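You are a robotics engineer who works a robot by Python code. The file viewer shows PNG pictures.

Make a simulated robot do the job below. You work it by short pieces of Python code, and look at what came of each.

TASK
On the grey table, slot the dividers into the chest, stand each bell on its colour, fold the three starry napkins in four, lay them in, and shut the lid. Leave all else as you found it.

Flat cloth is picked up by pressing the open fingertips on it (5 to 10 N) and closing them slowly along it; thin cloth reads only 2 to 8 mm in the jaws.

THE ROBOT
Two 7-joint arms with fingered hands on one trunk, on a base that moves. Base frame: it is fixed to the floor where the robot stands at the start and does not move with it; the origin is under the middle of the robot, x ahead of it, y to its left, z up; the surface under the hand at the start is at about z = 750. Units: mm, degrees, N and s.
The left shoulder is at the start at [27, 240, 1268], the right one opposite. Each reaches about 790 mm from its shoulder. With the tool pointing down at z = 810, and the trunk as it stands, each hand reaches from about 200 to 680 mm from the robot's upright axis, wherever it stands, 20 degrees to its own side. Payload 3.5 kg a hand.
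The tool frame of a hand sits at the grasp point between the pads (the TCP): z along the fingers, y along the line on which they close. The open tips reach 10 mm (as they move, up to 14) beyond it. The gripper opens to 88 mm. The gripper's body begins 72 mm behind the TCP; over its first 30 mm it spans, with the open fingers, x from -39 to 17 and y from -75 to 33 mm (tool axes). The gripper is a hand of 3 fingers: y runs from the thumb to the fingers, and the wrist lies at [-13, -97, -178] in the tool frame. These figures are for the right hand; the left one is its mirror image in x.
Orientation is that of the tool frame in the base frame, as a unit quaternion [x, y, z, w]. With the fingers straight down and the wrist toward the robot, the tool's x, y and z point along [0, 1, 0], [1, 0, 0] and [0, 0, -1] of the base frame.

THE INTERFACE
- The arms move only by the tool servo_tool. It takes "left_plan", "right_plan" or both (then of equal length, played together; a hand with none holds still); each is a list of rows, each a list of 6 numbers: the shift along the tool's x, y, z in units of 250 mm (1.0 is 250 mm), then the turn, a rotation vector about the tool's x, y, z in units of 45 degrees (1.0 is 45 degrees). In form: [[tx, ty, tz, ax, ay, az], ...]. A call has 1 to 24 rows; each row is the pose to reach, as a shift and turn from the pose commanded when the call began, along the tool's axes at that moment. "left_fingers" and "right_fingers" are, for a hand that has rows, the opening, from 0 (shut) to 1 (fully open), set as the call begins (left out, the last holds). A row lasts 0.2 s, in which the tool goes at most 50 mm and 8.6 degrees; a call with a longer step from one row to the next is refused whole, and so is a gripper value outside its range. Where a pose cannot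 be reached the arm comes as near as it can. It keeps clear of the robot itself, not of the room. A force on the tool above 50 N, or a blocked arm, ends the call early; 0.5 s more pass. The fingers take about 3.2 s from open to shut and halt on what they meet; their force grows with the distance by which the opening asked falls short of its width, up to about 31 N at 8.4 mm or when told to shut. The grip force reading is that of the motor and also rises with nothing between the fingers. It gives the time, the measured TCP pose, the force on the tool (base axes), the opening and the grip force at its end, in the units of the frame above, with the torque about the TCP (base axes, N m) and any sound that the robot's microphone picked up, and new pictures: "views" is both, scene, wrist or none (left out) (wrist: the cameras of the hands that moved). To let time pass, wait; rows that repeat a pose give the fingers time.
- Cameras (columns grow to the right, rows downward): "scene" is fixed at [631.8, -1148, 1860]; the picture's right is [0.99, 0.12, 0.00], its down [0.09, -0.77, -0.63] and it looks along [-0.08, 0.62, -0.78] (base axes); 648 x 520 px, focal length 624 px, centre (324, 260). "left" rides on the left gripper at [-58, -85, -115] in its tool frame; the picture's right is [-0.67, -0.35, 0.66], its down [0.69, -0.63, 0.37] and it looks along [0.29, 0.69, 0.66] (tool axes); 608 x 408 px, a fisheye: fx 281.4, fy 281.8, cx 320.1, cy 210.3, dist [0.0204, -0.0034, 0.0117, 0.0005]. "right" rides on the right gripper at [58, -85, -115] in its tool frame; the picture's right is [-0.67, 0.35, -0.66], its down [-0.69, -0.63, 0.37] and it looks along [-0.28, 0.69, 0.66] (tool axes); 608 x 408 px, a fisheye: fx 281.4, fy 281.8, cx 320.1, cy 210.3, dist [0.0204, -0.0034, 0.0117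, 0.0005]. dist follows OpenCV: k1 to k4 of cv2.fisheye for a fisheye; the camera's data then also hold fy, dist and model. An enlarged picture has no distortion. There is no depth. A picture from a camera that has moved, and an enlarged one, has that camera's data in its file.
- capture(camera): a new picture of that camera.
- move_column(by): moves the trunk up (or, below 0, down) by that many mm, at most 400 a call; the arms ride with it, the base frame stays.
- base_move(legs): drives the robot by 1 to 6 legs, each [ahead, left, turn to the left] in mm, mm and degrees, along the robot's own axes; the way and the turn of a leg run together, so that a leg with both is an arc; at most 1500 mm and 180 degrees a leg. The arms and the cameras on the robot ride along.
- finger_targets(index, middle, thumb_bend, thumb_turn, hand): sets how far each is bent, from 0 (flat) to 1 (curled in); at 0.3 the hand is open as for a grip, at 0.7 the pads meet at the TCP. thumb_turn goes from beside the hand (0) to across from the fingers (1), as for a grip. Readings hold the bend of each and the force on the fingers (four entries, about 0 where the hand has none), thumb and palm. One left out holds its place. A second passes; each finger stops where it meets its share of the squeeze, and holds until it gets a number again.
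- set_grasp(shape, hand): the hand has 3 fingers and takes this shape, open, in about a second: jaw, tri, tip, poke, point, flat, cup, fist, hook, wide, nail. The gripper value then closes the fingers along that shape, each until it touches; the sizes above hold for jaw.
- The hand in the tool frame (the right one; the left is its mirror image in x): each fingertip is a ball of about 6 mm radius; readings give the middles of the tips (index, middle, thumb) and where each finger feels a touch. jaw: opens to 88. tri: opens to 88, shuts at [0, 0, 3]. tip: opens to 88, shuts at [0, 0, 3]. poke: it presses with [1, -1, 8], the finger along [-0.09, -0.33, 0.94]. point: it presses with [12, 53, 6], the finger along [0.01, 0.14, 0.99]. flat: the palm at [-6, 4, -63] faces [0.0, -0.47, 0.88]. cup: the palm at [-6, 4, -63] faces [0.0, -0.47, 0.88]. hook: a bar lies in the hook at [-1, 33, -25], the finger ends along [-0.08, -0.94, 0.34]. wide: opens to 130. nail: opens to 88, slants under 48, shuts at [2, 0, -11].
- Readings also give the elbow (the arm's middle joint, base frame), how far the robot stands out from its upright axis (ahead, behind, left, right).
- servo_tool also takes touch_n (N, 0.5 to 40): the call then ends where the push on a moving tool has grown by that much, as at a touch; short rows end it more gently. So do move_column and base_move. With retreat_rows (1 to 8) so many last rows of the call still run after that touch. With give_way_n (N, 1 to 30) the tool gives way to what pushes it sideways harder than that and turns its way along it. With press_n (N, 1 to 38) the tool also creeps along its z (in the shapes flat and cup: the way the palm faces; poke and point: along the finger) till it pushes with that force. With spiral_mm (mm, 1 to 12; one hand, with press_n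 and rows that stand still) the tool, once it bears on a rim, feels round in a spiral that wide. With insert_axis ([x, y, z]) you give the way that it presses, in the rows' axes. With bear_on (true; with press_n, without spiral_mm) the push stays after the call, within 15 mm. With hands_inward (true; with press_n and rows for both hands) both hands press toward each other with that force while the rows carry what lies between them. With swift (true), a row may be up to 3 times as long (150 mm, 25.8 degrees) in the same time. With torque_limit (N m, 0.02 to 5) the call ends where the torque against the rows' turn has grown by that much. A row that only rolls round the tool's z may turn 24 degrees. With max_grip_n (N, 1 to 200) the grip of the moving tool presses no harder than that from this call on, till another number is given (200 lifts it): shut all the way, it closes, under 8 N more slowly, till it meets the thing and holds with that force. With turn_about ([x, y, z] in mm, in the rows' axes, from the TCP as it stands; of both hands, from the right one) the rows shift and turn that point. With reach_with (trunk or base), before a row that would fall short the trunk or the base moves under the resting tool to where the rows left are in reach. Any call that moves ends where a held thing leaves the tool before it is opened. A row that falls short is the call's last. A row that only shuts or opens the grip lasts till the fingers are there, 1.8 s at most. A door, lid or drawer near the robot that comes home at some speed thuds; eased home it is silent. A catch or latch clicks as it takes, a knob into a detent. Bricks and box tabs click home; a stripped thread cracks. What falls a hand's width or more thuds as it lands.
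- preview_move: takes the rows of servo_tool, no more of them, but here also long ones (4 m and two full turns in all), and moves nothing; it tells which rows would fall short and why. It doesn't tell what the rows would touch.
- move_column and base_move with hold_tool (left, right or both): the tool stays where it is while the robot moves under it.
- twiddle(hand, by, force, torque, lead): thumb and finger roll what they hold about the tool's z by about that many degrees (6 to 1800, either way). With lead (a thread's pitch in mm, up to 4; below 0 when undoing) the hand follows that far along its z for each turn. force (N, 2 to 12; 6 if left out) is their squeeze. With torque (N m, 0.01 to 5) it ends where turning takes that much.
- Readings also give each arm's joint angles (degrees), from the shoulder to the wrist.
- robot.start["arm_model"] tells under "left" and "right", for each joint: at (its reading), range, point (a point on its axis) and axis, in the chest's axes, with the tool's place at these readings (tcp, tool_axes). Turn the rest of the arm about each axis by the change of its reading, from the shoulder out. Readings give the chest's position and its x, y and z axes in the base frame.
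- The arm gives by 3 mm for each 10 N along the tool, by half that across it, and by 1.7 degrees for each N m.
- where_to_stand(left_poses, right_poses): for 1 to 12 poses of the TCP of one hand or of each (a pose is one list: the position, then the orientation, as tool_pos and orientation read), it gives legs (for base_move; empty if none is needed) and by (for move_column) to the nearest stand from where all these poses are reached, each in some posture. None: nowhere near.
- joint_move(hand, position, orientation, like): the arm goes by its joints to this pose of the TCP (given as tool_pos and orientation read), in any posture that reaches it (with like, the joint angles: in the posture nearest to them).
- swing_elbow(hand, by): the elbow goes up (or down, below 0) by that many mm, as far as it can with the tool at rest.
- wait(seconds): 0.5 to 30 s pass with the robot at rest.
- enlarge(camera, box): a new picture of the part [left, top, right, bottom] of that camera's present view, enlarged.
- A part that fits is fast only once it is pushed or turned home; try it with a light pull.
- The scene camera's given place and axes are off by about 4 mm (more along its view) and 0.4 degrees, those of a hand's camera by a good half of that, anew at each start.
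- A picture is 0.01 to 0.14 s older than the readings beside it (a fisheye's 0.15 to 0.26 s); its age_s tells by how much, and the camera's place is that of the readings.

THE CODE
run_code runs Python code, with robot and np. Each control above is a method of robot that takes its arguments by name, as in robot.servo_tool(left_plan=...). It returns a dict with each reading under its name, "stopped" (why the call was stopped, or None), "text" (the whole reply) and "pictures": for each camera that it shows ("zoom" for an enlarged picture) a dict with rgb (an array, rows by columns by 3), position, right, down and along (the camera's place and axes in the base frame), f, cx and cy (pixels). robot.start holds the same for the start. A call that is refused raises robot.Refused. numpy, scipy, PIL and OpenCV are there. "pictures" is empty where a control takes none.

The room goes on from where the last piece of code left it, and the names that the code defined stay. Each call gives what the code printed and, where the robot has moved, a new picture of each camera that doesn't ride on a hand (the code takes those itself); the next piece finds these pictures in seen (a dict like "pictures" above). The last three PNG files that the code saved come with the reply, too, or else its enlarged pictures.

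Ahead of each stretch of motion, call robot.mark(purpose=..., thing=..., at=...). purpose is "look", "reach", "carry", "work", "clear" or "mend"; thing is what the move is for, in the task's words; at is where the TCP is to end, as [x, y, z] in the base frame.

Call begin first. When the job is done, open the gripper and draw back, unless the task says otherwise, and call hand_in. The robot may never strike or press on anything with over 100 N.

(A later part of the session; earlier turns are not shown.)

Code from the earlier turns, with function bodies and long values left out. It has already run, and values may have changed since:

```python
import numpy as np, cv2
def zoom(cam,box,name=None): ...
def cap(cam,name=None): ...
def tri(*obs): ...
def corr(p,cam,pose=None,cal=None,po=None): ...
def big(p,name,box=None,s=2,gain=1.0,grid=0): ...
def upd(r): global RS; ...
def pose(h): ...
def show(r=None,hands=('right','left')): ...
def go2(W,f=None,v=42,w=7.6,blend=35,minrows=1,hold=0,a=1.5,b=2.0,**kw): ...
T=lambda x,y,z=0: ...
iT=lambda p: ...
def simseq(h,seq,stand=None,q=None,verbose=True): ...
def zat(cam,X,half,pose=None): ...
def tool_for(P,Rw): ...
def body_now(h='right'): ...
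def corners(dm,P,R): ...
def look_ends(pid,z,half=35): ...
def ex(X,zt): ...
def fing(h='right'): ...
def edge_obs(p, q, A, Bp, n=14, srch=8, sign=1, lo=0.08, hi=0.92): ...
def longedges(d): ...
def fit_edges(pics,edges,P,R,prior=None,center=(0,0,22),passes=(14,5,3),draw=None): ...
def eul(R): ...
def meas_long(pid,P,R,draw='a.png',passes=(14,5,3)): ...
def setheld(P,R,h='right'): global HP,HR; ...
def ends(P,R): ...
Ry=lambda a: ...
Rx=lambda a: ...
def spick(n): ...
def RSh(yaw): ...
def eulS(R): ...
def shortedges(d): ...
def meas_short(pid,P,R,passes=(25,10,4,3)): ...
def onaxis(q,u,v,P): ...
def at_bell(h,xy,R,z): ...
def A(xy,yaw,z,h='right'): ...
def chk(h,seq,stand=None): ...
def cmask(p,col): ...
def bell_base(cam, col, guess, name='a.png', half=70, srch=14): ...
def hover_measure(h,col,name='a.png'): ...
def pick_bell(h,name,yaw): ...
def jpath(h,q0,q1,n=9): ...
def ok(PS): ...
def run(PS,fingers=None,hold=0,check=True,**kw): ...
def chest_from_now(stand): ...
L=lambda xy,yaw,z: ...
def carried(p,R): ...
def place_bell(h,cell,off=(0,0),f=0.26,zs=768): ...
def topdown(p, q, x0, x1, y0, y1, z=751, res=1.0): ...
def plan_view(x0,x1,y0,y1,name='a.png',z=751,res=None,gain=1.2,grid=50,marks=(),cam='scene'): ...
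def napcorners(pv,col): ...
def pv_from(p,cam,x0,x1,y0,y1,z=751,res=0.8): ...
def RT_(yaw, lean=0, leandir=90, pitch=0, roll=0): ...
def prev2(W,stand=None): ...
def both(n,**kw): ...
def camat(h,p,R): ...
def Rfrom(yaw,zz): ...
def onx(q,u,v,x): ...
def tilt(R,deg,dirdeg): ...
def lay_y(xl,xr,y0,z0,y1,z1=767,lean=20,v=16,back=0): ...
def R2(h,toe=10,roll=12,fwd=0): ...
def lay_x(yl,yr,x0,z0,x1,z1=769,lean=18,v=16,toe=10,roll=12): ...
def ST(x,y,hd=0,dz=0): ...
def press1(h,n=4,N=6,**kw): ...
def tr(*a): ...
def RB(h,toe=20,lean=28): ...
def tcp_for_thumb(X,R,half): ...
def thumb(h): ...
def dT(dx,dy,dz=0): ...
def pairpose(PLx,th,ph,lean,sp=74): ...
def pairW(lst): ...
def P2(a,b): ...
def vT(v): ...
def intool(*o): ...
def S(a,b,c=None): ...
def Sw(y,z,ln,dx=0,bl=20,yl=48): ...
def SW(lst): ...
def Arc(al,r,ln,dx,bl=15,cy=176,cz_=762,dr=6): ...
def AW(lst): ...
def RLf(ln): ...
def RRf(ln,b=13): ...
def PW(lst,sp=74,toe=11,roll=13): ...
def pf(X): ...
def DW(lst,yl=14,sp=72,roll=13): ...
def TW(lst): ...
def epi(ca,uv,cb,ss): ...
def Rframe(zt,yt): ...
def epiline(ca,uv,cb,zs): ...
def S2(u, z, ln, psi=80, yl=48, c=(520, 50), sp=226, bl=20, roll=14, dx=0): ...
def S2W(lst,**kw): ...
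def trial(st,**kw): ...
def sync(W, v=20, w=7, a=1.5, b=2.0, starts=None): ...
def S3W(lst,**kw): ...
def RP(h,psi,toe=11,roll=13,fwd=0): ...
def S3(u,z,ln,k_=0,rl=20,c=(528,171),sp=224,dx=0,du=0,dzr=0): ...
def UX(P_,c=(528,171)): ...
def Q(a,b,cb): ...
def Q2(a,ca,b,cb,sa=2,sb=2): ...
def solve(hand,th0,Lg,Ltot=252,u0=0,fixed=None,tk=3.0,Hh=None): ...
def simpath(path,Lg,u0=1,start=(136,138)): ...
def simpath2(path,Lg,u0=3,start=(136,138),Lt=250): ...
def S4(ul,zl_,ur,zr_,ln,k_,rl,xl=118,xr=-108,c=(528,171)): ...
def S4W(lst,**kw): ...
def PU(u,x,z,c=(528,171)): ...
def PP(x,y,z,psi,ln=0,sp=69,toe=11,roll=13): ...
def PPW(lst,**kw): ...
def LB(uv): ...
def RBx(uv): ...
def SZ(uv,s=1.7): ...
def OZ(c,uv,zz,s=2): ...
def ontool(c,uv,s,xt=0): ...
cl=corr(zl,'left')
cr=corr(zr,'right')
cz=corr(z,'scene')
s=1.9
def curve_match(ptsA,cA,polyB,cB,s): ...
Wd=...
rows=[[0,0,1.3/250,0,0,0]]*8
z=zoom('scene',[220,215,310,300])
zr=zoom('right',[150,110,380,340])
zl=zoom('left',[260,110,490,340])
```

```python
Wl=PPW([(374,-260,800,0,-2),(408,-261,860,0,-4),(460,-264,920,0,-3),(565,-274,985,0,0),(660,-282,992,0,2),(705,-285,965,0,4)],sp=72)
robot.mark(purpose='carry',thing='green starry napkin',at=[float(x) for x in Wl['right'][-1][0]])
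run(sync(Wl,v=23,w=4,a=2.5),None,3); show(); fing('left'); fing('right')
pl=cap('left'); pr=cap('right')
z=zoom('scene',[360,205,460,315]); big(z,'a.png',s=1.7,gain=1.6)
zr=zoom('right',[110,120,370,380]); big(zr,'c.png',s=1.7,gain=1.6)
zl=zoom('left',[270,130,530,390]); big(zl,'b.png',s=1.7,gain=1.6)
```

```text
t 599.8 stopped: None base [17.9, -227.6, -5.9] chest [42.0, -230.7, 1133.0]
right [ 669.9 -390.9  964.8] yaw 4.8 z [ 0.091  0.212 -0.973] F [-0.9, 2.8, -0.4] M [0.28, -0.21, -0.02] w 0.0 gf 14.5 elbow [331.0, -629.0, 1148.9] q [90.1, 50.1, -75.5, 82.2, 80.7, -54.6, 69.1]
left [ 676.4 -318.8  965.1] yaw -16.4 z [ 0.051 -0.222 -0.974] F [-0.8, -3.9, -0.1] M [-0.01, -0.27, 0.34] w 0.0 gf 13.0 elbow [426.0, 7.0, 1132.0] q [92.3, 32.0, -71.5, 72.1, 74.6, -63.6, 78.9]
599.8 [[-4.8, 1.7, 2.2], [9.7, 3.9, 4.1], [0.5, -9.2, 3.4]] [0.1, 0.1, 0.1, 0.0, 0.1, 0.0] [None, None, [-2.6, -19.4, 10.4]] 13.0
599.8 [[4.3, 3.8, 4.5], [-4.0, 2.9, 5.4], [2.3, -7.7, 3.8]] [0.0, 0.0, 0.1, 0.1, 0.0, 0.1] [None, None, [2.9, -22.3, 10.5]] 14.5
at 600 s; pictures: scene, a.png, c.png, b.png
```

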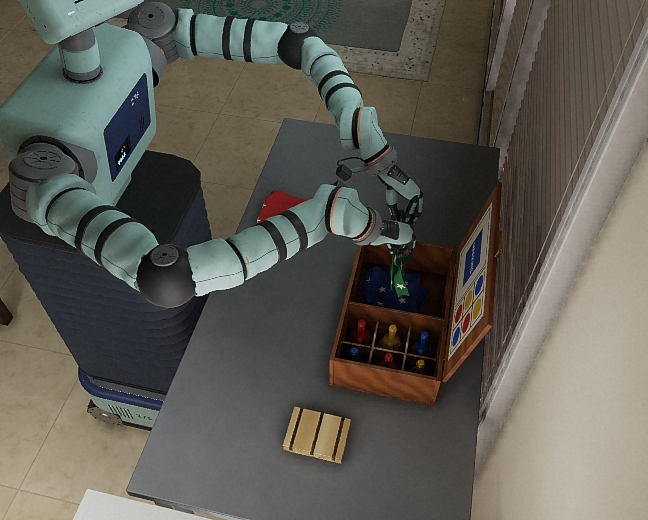

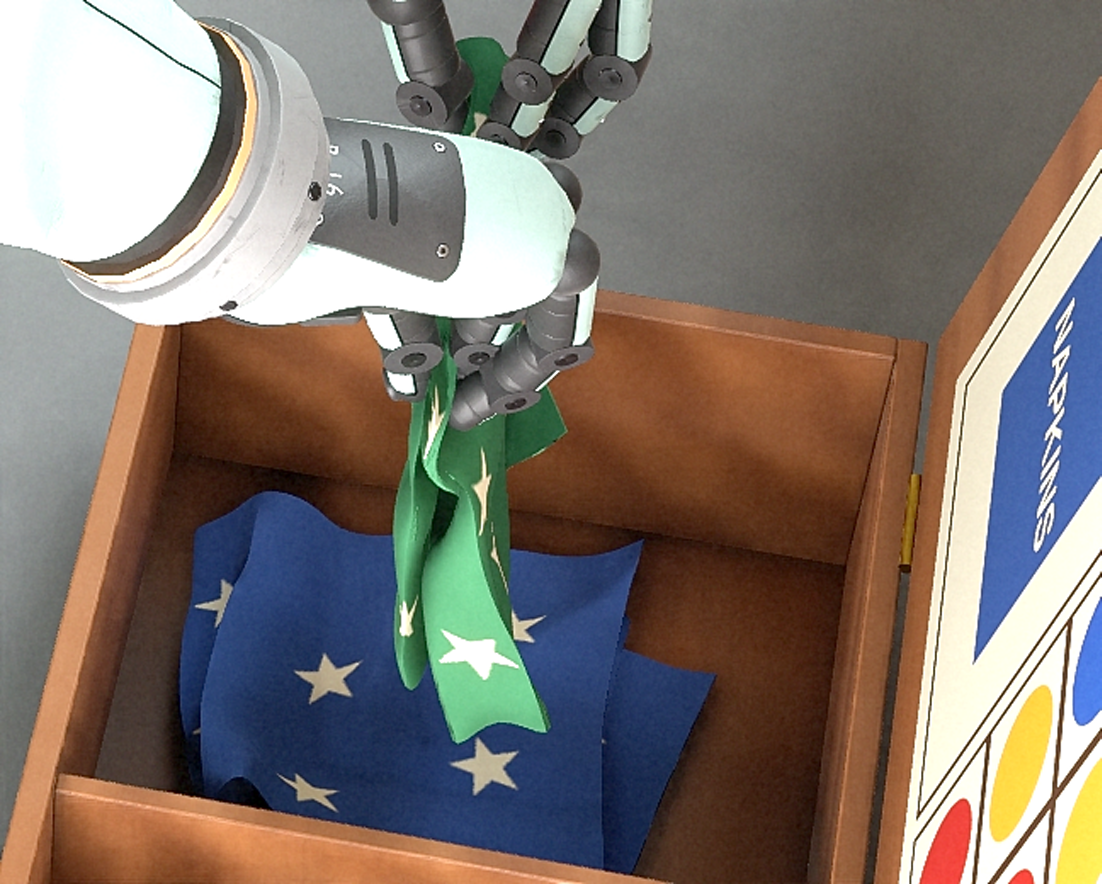

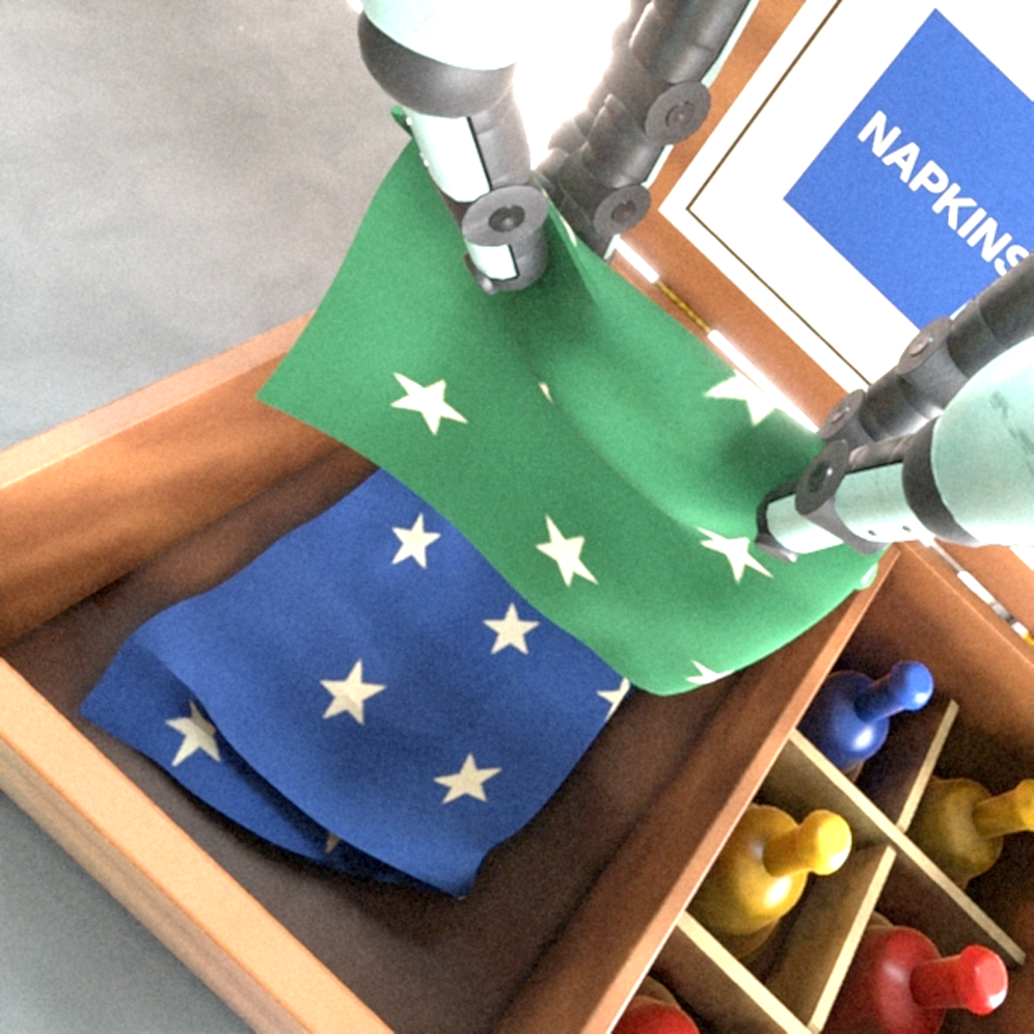

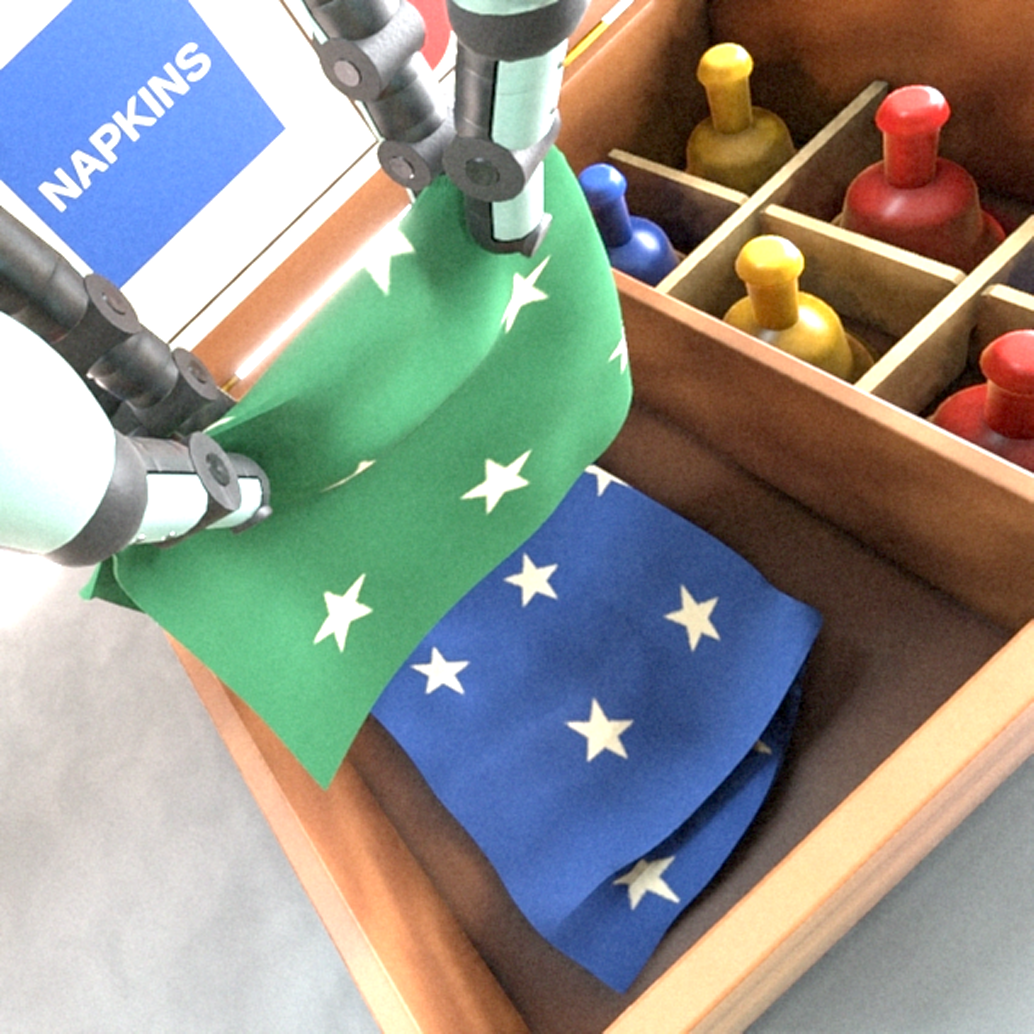

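```python
cl=corr(zl,'left'); cr=corr(zr,'right'); cz=corr(z,'scene'); s=1.7
for nm,a,b in (('near-left corner',(327,789),(257,397)),('star L',(342,614),(428,403)),('star M',(496,481),(565,551)),('star R',(622,350),(708,676)),('star up',(527,292),(735,553))):
    print(nm,tr((cl,a[0]/s,a[1]/s),(cr,b[0]/s,b[1]/s)))
print('near loop corner',tr((cz,413/s,688/s),(cr,655/s,693/s)),'star R',tr((cz,406/s,620/s),(cr,708/s,676/s)))
for nm,uv in (('far loop corner',(456,742)),('far loop corner2',(549,730)),('far r3 star',(479,652)),('far star',(482,492)),('far left corner',(567,431))):
    print(nm,[OZ(cz,uv,zz,1.7) for zz in (835,845,855,865,880,930)])
print(iT(pose('left')[0]),iT(pose('right')[0]))
```

```text
near-left corner (array([ 687., -208.,  865.]), [0.3, 0.3])
star L (array([ 701., -241.,  893.]), [0.4, 0.4])
star M (array([ 698., -289.,  893.]), [0.5, 0.5])
star R (array([ 705., -335.,  885.]), [0.3, 0.3])
star up (array([ 699., -316.,  939.]), [0.2, 0.2])
near loop corner (array([ 707., -331.,  854.]), [1.0, 1.0]) star R (array([ 704., -335.,  887.]), [0.8, 0.8])
far loop corner [[720.8, -330.3, 835.0], [721.0, -337.5, 845.0], [721.2, -344.8, 855.0], [721.5, -352.1, 865.0], [721.8, -363.0, 880.0], [723.0, -399.4, 930.0]]
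far loop corner2 [[743.1, -321.5, 835.0], [743.1, -328.8, 845.0], [743.1, -336.2, 855.0], [743.1, -343.6, 865.0], [743.1, -354.6, 880.0], [743.2, -391.4, 930.0]]
far r3 star [[722.3, -301.0, 835.0], [722.5, -308.6, 845.0], [722.7, -316.2, 855.0], [722.9, -323.7, 865.0], [723.2, -335.1, 880.0], [724.3, -372.9, 930.0]]
far star [[715.4, -249.2, 835.0], [715.7, -257.3, 845.0], [715.9, -265.3, 855.0], [716.2, -273.4, 865.0], [716.7, -285.5, 880.0], [718.1, -325.8, 930.0]]
far left corner [[734.3, -223.9, 835.0], [734.4, -232.2, 845.0], [734.5, -240.5, 855.0], [734.6, -248.8, 865.0], [734.7, -261.3, 880.0], [735.2, -302.8, 930.0]]
[ 704.937 -249.429  965.1  ] [ 705.693 -321.817  964.8  ]
at 600 s; pictures: none, as the robot has not moved
```

```python
Wl=PPW([(672,-289,940,0,-5),(642,-290,910,0,-15),(648,-290,897,0,-15),(676,-290,890,0,-14),(704,-290,877,0,-10),(728,-290,854,0,-4)],sp=72)
robot.mark(purpose='carry',thing='green starry napkin',at=[float(x) for x in Wl['right'][-1][0]])
run(sync(Wl,v=14,w=4),None,2); show()
pl=cap('left'); pr=cap('right')
z=zoom('scene',[350,220,460,325]); big(z,'a.png',s=1.7,gain=1.7)
zr=zoom('right',[90,130,360,400]); big(zr,'c.png',s=1.7,gain=1.8)
zl=zoom('left',[280,130,550,400]); big(zl,'b.png',s=1.7,gain=1.8)
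```

```text
t 604.3 stopped: None base [17.9, -227.6, -5.9] chest [42.2, -230.8, 1133.0]
right [ 690.5 -396.5  854.2] yaw 5.0 z [-0.051  0.235 -0.971] F [-1.0, 0.1, -1.3] M [0.31, -0.13, -0.04] w 0.0 gf 13.8 elbow [348.0, -586.0, 1087.1] q [82.0, 37.8, -74.9, 60.1, 89.0, -49.0, 50.0]
left [ 699.  -325.5  853.9] yaw -16.8 z [-0.095 -0.222 -0.971] F [-0.7, -1.0, -0.1] M [-0.13, -0.04, 0.23] w 0.0 gf 13.8 elbow [414.0, -53.0, 1075.0] q [85.5, 17.7, -70.1, 43.8, 81.6, -53.3, 56.0]
at 604 s; pictures: scene, a.png, c.png, b.png
```

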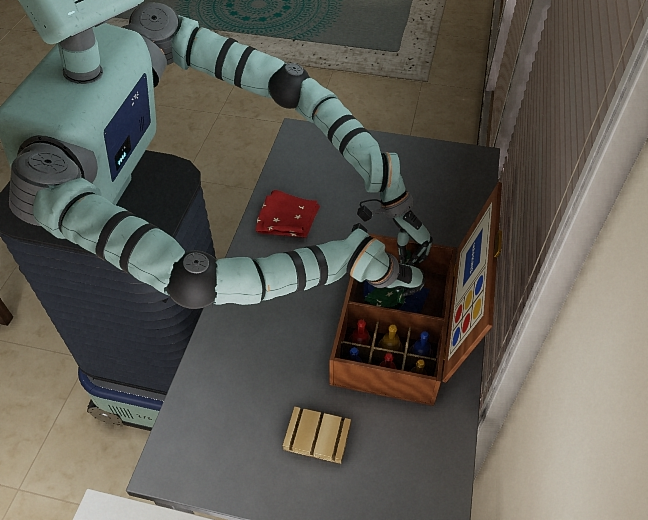

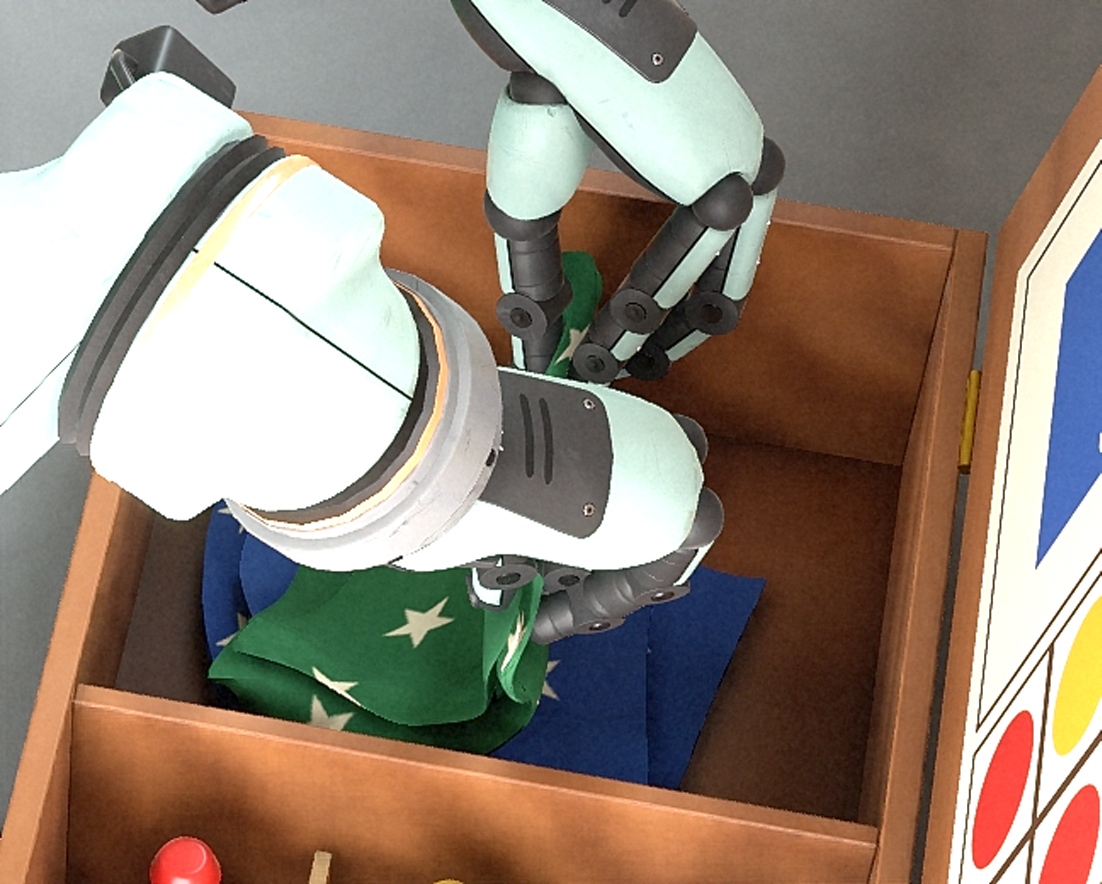

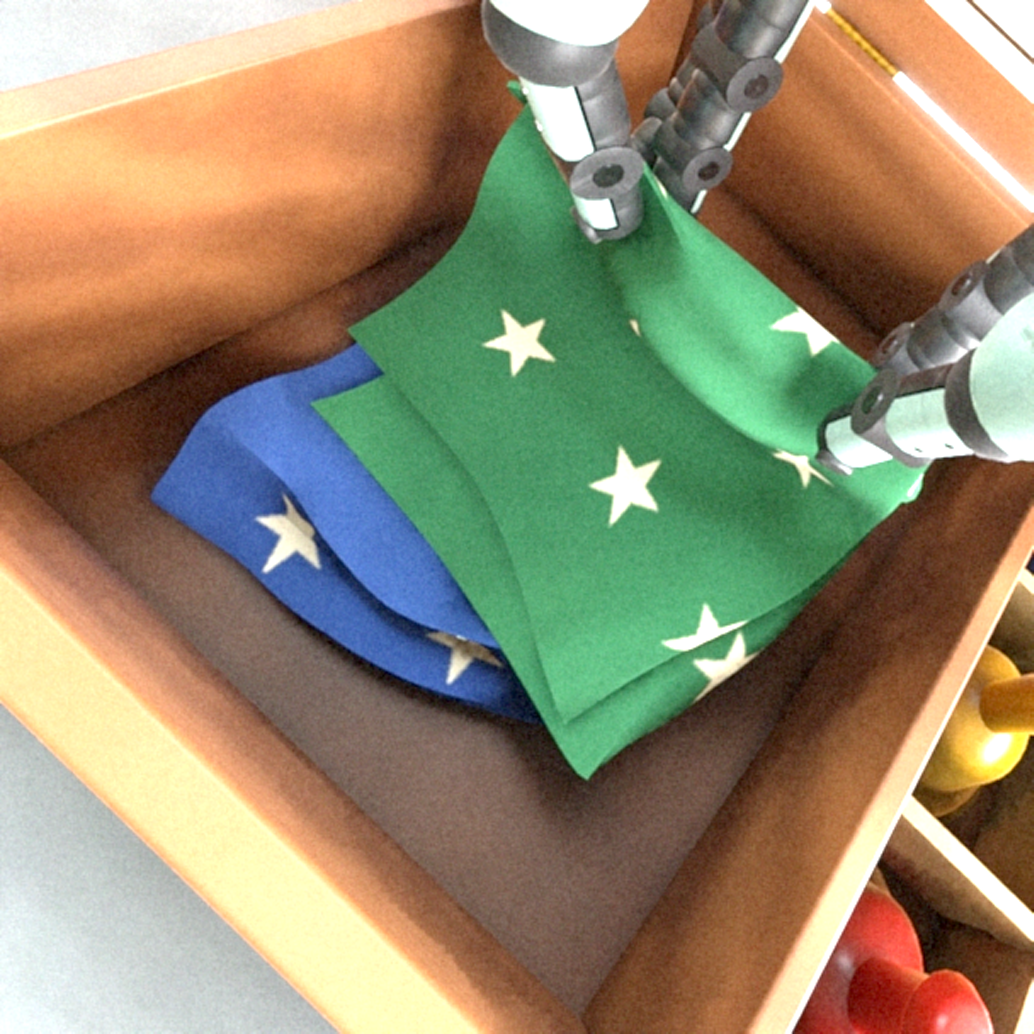

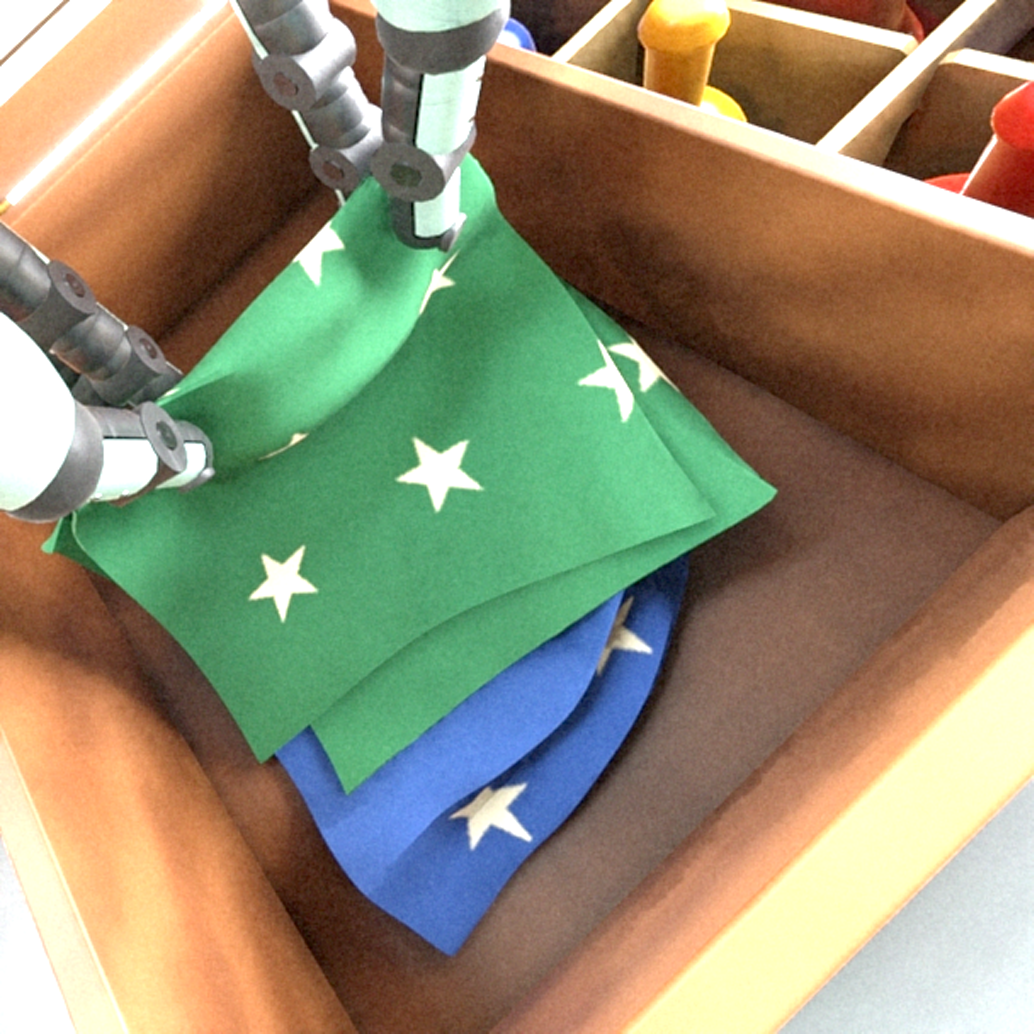

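```python
cl=corr(zl,'left'); cr=corr(zr,'right'); cz=corr(z,'scene'); s=1.7
for nm,a,b in (('top-left corner',(261,764),(348,329)),('low-left',(347,793),(311,404)),('top-right',(716,516),(565,724)),('low-right',(777,491),(586,780)),('star L',(284,583),(519,342)),('star M',(440,473),(626,486)),('star R',(612,378),(705,630))):
    print(nm,tr((cl,a[0]/s,a[1]/s),(cr,b[0]/s,b[1]/s)))
p,R=pose('left')
print('finger side outline')
for uv in ((668,372),(740,312),(765,240),(785,165),(762,130),(690,30)):
    print(uv,ontool(cz,uv,1.7,9))
p,R=pose('right')
for uv in ((620,622),(690,592),(722,520),(706,440)):
    print(uv,ontool(cz,uv,1.7,-9))
```

```text
top-left corner (array([ 687., -208.,  764.]), [0.3, 0.3])
low-left (array([ 669., -223.,  770.]), [0.6, 0.6])
top-right (array([ 656., -320.,  801.]), [0.4, 0.4])
low-right (array([ 652., -331.,  803.]), [0.6, 0.6])
star L (array([ 707., -245.,  789.]), [0.3, 0.3])
star M (array([ 699., -293.,  791.]), [0.4, 0.4])
star R (array([ 683., -329.,  812.]), [0.4, 0.4])
finger side outline
(668, 372) [9.0, 21.0, -0.0]
(740, 312) [9.0, 34.0, -25.0]
(765, 240) [9.0, 35.0, -48.0]
(785, 165) [9.0, 35.0, -70.0]
(762, 130) [9.0, 27.0, -78.0]
(690, 30) [9.0, 5.0, -98.0]
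(620, 622) [-9.0, 21.0, -6.0]
(690, 592) [-9.0, 34.0, -26.0]
(722, 520) [-9.0, 35.0, -68.0]
(706, 440) [-9.0, 24.0, -112.0]
at 604 s; pictures: none, as the robot has not moved
```

```python
Wl=PPW([(747,-290,826,-3,1),(758,-290,802,-6,2),(760,-290,793,-6,2)],sp=72)
robot.mark(purpose='carry',thing='green starry napkin',at=[float(x) for x in Wl['right'][-1][0]])
run(sync(Wl,v=12,w=4)); show()
Wl=PPW([(761,-290,788,-5,3)],sp=73)
robot.mark(purpose='clear',thing='green starry napkin',at=[float(x) for x in Wl['right'][-1][0]])
go2(Wl,f={'left':0.28,'right':0.28},v=6,minrows=5); show()
Wl=PPW([(764,-289,820,-4,5),(764,-287,865,-2,6),(730,-280,905,0,2),(680,-270,915,0,-3)],sp=75)
run(sync(Wl,v=19,w=4),None,2); show()
pl=cap('left'); pr=cap('right')
z=zoom('scene',[350,230,460,325]); big(z,'a.png',s=1.7,gain=1.7)
zr=zoom('right',[150,150,400,400]); big(zr,'c.png',s=1.7,gain=1.8)
zl=zoom('left',[280,150,530,400]); big(zl,'b.png',s=1.7,gain=1.8)
```

```text
Traceback (most recent call last):
  File "code303", line 3, in <module>
    run(sync(Wl,v=12,w=4)); show()
    ~~~^^^^^^^^^^^^^^^^^^^
  File "code72", line 8, in run
    if check: ok(PS)
              ~~^^^^
  File "code72", line 5, in ok
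    if 'every row is in reach' not in t: raise RuntimeError(t)
                                         ^^^^^^^^^^^^^^^^^^^^^
RuntimeError: left hand would fall short: row 5, 6, 7, 8 (row 5: the arm is stretched; short by 3.0 mm and 0.0 degrees; the last pose is in reach with the trunk moved by -100.0 mm; with reach_with the robot looks for a place from which the rows are in reach)
left fingertips at the last pose, as now bent (base frame): [[734.0, -335.0, 792.0], [741.0, -323.0, 788.0], [726.0, -327.0, 789.0]]
right fingertips at the last pose, as now bent (base frame): [[725.0, -396.0, 790.0], [724.0, -404.0, 787.0], [713.0, -396.0, 789.0]]
at 604 s; pictures: scene
```

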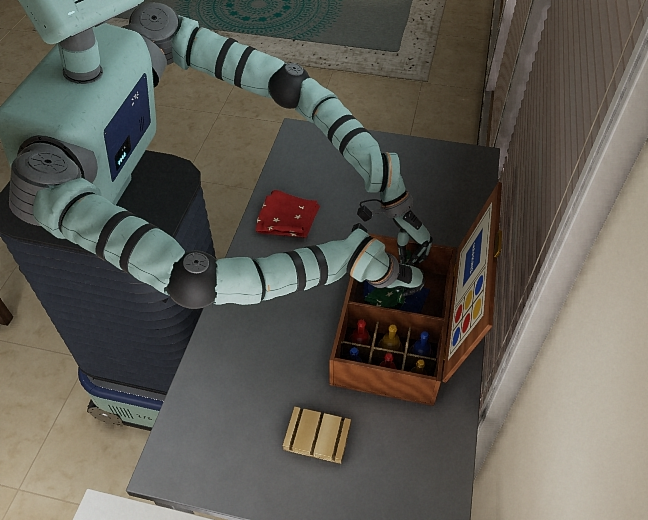

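```python
W1=PPW([(747,-290,826,-2,3),(758,-290,802,-4,7),(760,-290,793,-4,8)],sp=72)
W2=PPW([(762,-290,788,-4,9)],sp=73)
W3=PPW([(766,-289,820,-3,9),(765,-287,865,-2,9),(730,-280,905,0,3),(680,-270,915,0,-3)],sp=75)
print(prev2({h:W1[h]+W2[h]+W3[h] for h in W1}))
robot.mark(purpose='carry',thing='green starry napkin',at=[float(x) for x in W1['right'][-1][0]])
run(sync(W1,v=12,w=4)); show()
robot.mark(purpose='clear',thing='green starry napkin',at=[float(x) for x in W2['right'][-1][0]])
go2(W2,f={'left':0.28,'right':0.28},v=6,minrows=5); show()
run(sync(W3,v=19,w=4),None,2); show()
pl=cap('left'); pr=cap('right')
z=zoom('scene',[350,230,460,325]); big(z,'a.png',s=1.7,gain=1.7)
zr=zoom('right',[150,150,400,400]); big(zr,'c.png',s=1.7,gain=1.8)
zl=zoom('left',[280,150,530,400]); big(zl,'b.png',s=1.7,gain=1.8)
```

```text
left hand would fall short: row 3, 4 (row 3: the arm is stretched; short by 4.0 mm and 0.0 degrees; another posture of the arm reaches the last pose; with reach_with the robot looks for a place from which the rows are in reach)
t 607.8 stopped: None base [17.9, -227.5, -5.9] chest [42.2, -231.1, 1132.5]
right [ 722.  -400.4  793.2] yaw 1.5 z [ 0.174  0.196 -0.965] F [0.1, 0.9, -1.5] M [0.24, -0.24, -0.03] w 0.0 gf 14.1 elbow [346.0, -561.0, 1046.0] q [76.7, 31.0, -78.5, 51.7, 60.9, -30.7, 61.4]
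left [ 733.9 -329.4  792.6] yaw -20.4 z [ 0.103 -0.242 -0.965] F [-0.4, -2.8, -0.5] M [-0.07, -0.15, 0.27] w 0.0 gf 14.0 elbow [382.0, -126.0, 1044.0] q [80.1, -1.8, -20.0, 10.1, 43.8, -31.0, 13.5]
Traceback (most recent call last):
  File "code304", line 8, in <module>
    go2(W2,f={'left':0.28,'right':0.28},v=6,minrows=5); show()
    ~~~^^^^^^^^^^^^^^^^^^^^^^^^^^^^^^^^^^^^^^^^^^^^^^^
  File "code12", line 62, in go2
    return run(mkposes(W,v,w,blend,minrows,a,b),f,hold,**kw)
  File "code72", line 8, in run
    if check: ok(PS)
              ~~^^^^
  File "code72", line 5, in ok
    if 'every row is in reach' not in t: raise RuntimeError(t)
                                         ^^^^^^^^^^^^^^^^^^^^^
RuntimeError: left hand would fall short: row 3, 4, 5 (row 3: the arm is stretched; short by 3.0 mm and 0.0 degrees; the last pose is in reach with the trunk moved by -100.0 mm; with reach_with the robot looks for a place from which the rows are in reach)
left fingertips at the last pose, as now bent (base frame): [[735.0, -335.0, 787.0], [741.0, -323.0, 784.0], [727.0, -327.0, 783.0]]
right fingertips at the last pose, as now bent (base frame): [[727.0, -396.0, 786.0], [727.0, -405.0, 782.0], [715.0, -397.0, 783.0]]
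at 608 s; pictures: scene
```

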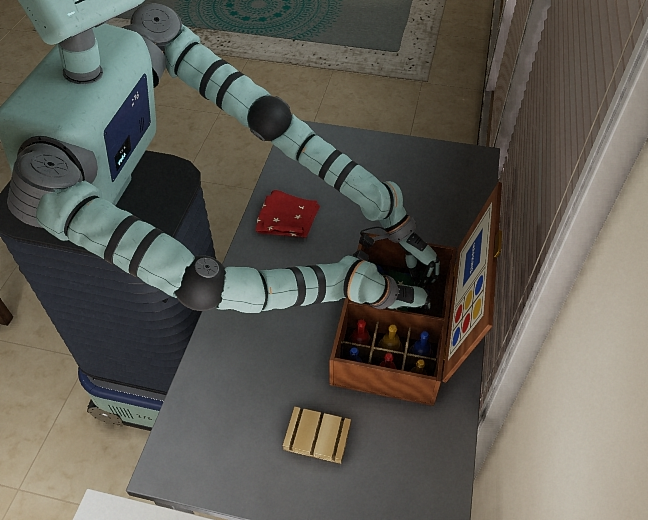

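```python
robot.mark(purpose='clear',thing='green starry napkin',at=[float(x) for x in pose('right')[0]])
both(5,left_fingers=0.28,right_fingers=0.28); show()
W3=PPW([(762,-289,820,-3,10),(763,-287,865,-2,10),(730,-280,905,0,4),(680,-270,915,0,-3)],sp=75)
run(sync(W3,v=19,w=4),None,2); show()
pl=cap('left'); pr=cap('right')
z=zoom('scene',[350,230,460,325]); big(z,'a.png',s=1.7,gain=1.7)
zr=zoom('right',[150,150,400,400]); big(zr,'c.png',s=1.7,gain=1.8)
zl=zoom('left',[280,150,530,400]); big(zl,'b.png',s=1.7,gain=1.8)
```

```text
t 609.5 stopped: None base [17.9, -227.6, -5.9] chest [42.3, -231.0, 1132.5]
right [ 722.1 -400.6  793.3] yaw 1.5 z [ 0.174  0.196 -0.965] F [0.1, -0.7, -1.6] M [0.15, -0.14, 0.02] w 24.8 gf 0.0 elbow [346.0, -561.0, 1046.0] q [76.7, 31.1, -78.5, 51.7, 60.9, -30.7, 61.4]
left [ 733.9 -329.1  792.8] yaw -20.4 z [ 0.101 -0.243 -0.965] F [-0.4, -1.0, -0.5] M [-0.02, -0.14, 0.28] w 25.2 gf 0.0 elbow [382.0, -126.0, 1044.0] q [80.2, -1.8, -19.8, 10.0, 44.0, -31.2, 13.3]
t 612.8 stopped: None base [17.9, -227.5, -5.9] chest [41.9, -230.8, 1132.9]
right [ 645.  -374.2  914.5] yaw 4.6 z [-0.023  0.227 -0.974] F [-1.4, -0.9, -1.1] M [0.32, -0.32, 0.01] w 24.8 gf 0.1 elbow [335.0, -622.0, 1130.0] q [87.2, 47.4, -77.3, 82.6, 82.6, -55.9, 71.6]
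left [ 652.2 -299.4  915.7] yaw -16.4 z [-0.075 -0.222 -0.972] F [-0.5, -0.3, -0.5] M [0.12, -0.01, 0.16] w 25.2 gf 0.0 elbow [382.0, -29.0, 987.0] q [65.5, 13.3, -25.5, 74.1, 57.4, -93.1, 63.8]
at 613 s; pictures: scene, a.png, c.png, b.png
```

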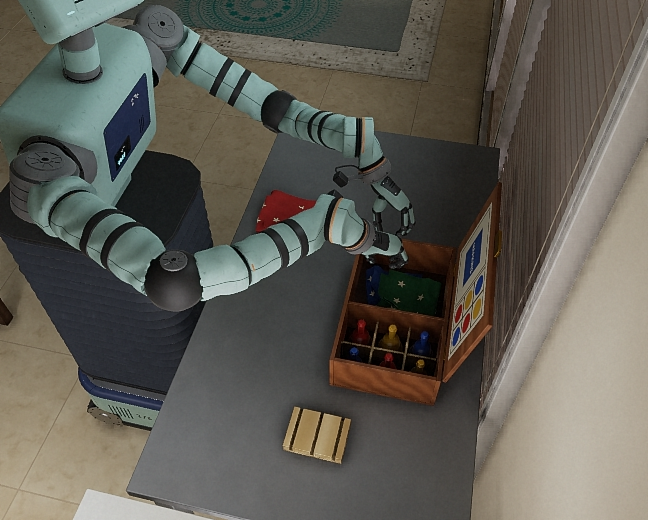

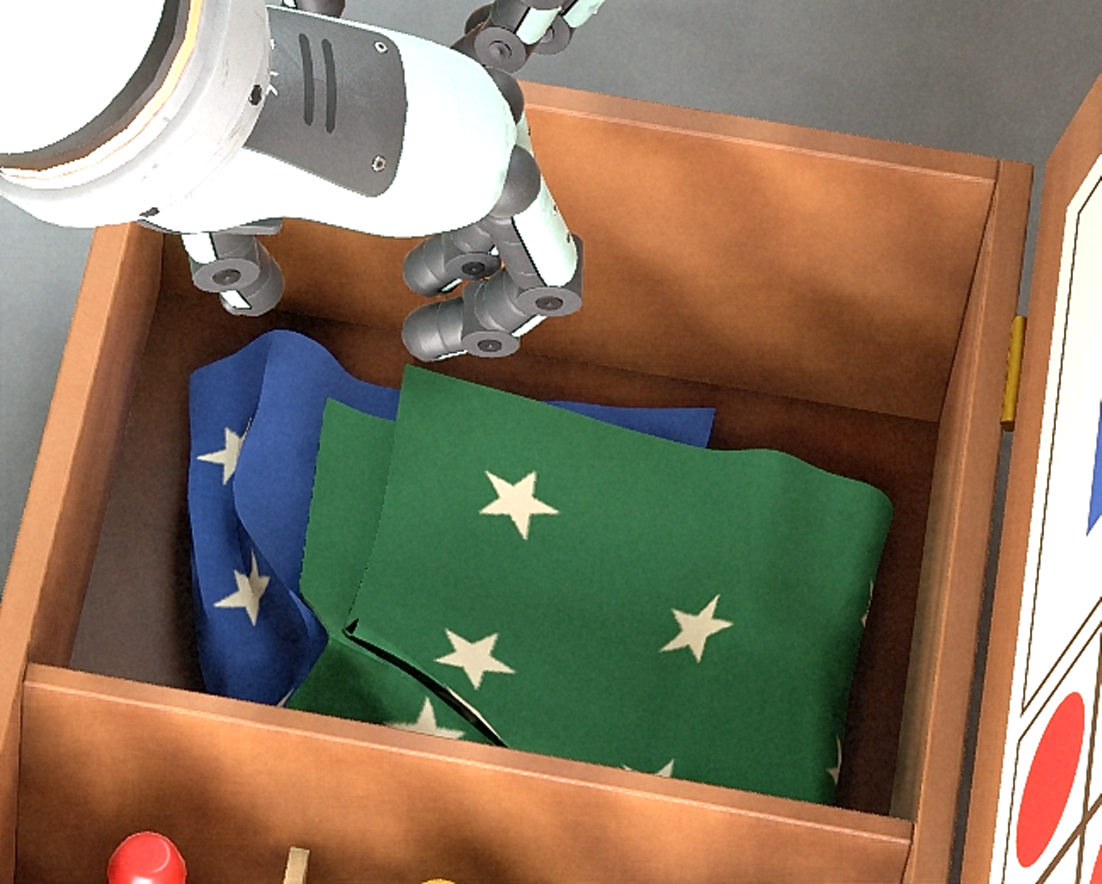

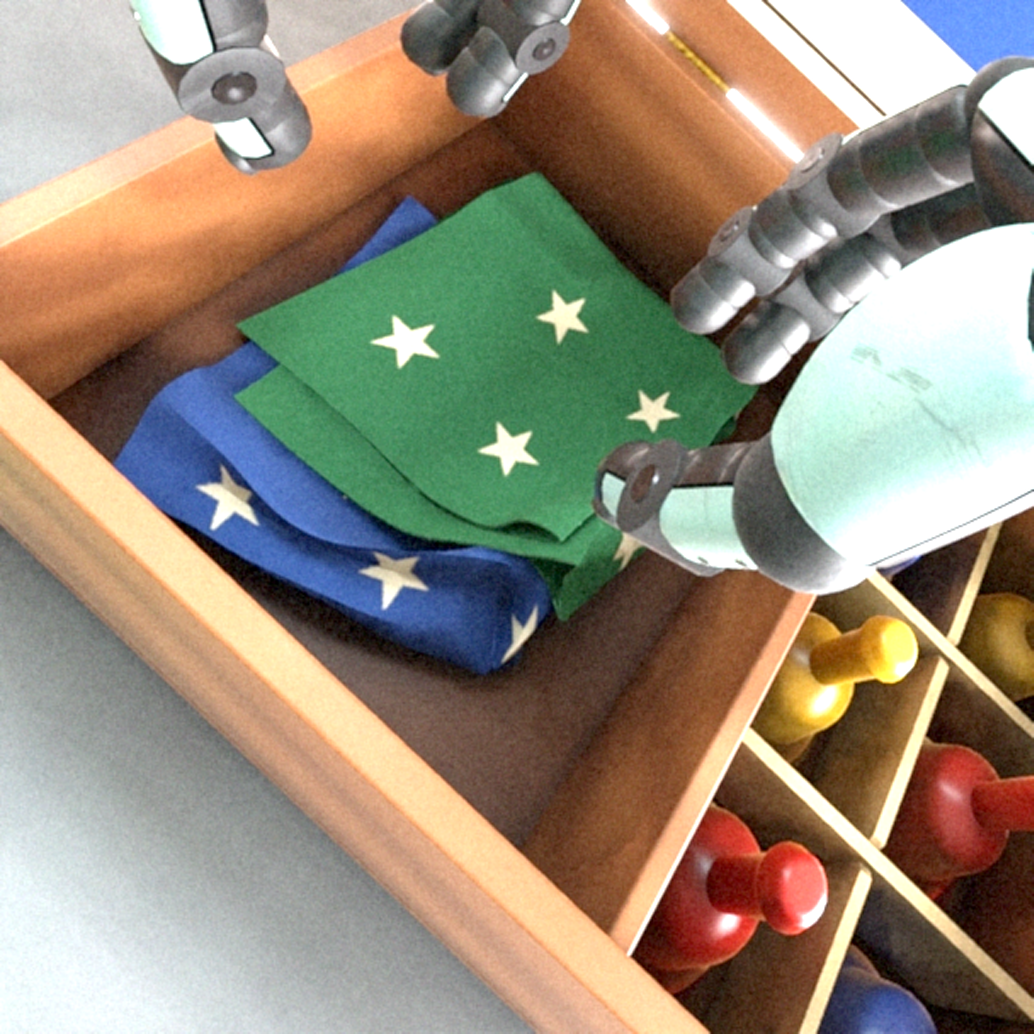

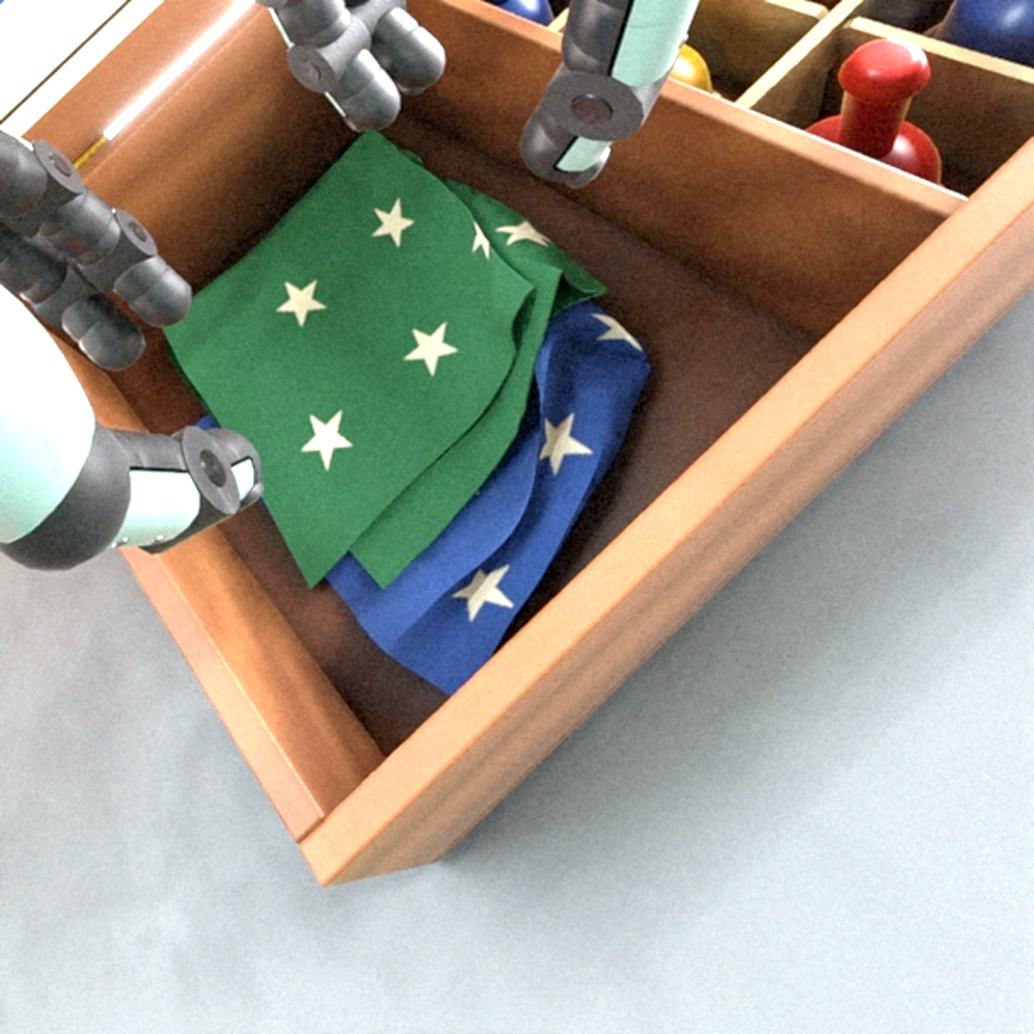

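```python
cl=corr(zl,'left'); cr=corr(zr,'right'); s=1.7
for nm,a,b in (('g star',(327,439),(405,342)),('g star',(301,302),(563,316)),('g star',(430,348),(509,449)),('g star',(393,222),(653,411)),('g top-left',(311,588),(236,324)),('g low-left',(384,589),(235,396)),('g top-right',(533,289),(563,542)),('g low-right',(561,268),(579,566)),('g lowest right',(607,290),(564,621)),('g crease right',(375,131),(757,390)),('b corner',(650,366),(486,675)),('b star',(483,592),(228,497)),('b star',(562,443),(394,578))):
    print(nm,tr((cl,a[0]/s,a[1]/s),(cr,b[0]/s,b[1]/s)))
Wl=PPW([(600,-235,920,0,-4),(490,-150,880,0,-3),(395,-100,830,0,-2),(374,-98,812,0,-2)],sp=76)
Wn=PPW([(367,-98,765,0,0),(378,-98,800,0,-2),(412,-105,860,0,-4),(465,-130,920,0,-3),(570,-210,990,0,0),(670,-275,1000,0,3),(790,-290,905,0,20)],sp=73)
print(prev2({h:Wl[h]+Wn[h] for h in Wl}))
simseq('left',Wl['left']+Wn['left'])
```

```text
g star (array([ 716., -244.,  773.]), [0.3, 0.3])
g star (array([ 762., -272.,  774.]), [0.1, 0.1])
g star (array([ 715., -291.,  772.]), [0.3, 0.3])
g star (array([ 758., -318.,  776.]), [0.2, 0.2])
g top-left (array([ 685., -208.,  771.]), [0.3, 0.3])
g low-left (array([ 670., -226.,  774.]), [0.0, 0.0])
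g top-right (array([ 692., -319.,  802.]), [0.2, 0.2])
g low-right (array([ 685., -325.,  815.]), [0.5, 0.5])
g lowest right (array([ 680., -334.,  795.]), [0.3, 0.3])
g crease right (array([ 790., -342.,  784.]), [0.2, 0.2])
b corner (array([ 664., -329.,  771.]), [0.4, 0.4])
b star (array([ 651., -246.,  777.]), [0.2, 0.2])
b star (array([ 662., -292.,  783.]), [0.3, 0.3])
every row is in reach
[ 577. -256.  920.] err 0.0/0.0 [  54.   18.  -25.   99.   65. -110.   77.] elbow [357.  18. 942.]
[ 476. -161.  880.] err 0.0/0.0 [  31.   30.  -21.  129.   67. -113.   80.] elbow [265. 114. 889.]
[ 387. -101.  830.] err 4.1/4.1 [  -0.   -1.   -1.  142.   56. -119.   42.] elbow [ 84.   3. 826.]
[366. -97. 812.] err 8.4/8.4 [  -7.   -7.    0.  142.   53. -114.   31.] elbow [ 48. -23. 832.]
[359. -98. 765.] err 0.0/0.0 [-16.  -5.  -4. 138.  43. -92.  18.] elbow [  0. -11. 844.]
[370. -99. 800.] err 0.0/0.0 [  -9.   -7.   -2.  142.   48. -109.   28.] elbow [ 37. -23. 834.]
[ 403. -109.  860.] err 2.0/3.0 [   9.   -3.    0.  142.   65. -137.   55.] elbow [133. -14. 826.]
[ 453. -140.  920.] err 0.0/0.0 [  28.   -9.    4.  136.   77. -161.   73.] elbow [217. -66. 852.]
[ 550. -230.  990.] err 0.0/0.0 [  51.   -5.   -1.  112.   63. -143.   73.] elbow [319. -82. 919.]
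[ 643. -304. 1000.] err 0.0/0.0 [  67.    1.   -8.   82.   48. -110.   61.] elbow [372. -83. 984.]
[ 761. -331.  905.] err 0.0/0.0 [ 73.   4. -21.  43.  26. -47.  40.] elbow [ 388.  -85. 1013.]
at 613 s; pictures: scene
```

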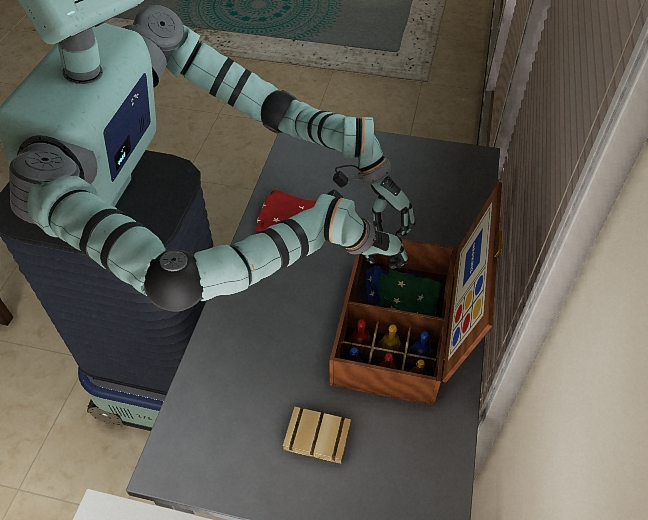

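```python
robot.mark(purpose='reach',thing='red starry napkin',at=[float(x) for x in Wl['right'][-1][0]])
run(sync(Wl,v=34,w=5),{'left':0.42,'right':0.42},2); show()
pl=cap('left'); pr=cap('right')
zr=zoom('right',[90,130,390,405]); big(zr,'c.png',s=1.9,gain=1.3)
zl=zoom('left',[240,130,540,405]); big(zl,'b.png',s=1.9,gain=1.3)
z=zoom('scene',[235,165,335,255]); big(z,'a.png',s=1.7,gain=1.5)
```

```text
t 616.8 stopped: None base [17.9, -227.6, -5.9] chest [39.5, -229.1, 1133.2]
right [ 358.5 -172.5  813. ] yaw 4.8 z [-0.012  0.227 -0.974] F [-0.6, -1.0, -0.5] M [0.36, -0.09, 0.09] w 36.6 gf 0.0 elbow [358.0, -498.0, 1043.0] q [81.1, 19.5, -93.7, 120.7, 56.4, -102.7, 152.0]
left [367.  -96.2 812.7] yaw -16.6 z [-0.057 -0.223 -0.973] F [-0.5, 0.8, -0.5] M [-0.12, -0.27, -0.03] w 36.4 gf 0.0 elbow [64.0, 99.0, 843.0] q [-5.4, 18.1, -10.0, 144.0, 52.8, -103.0, 50.3]
at 617 s; pictures: scene, c.png, b.png, a.png
```

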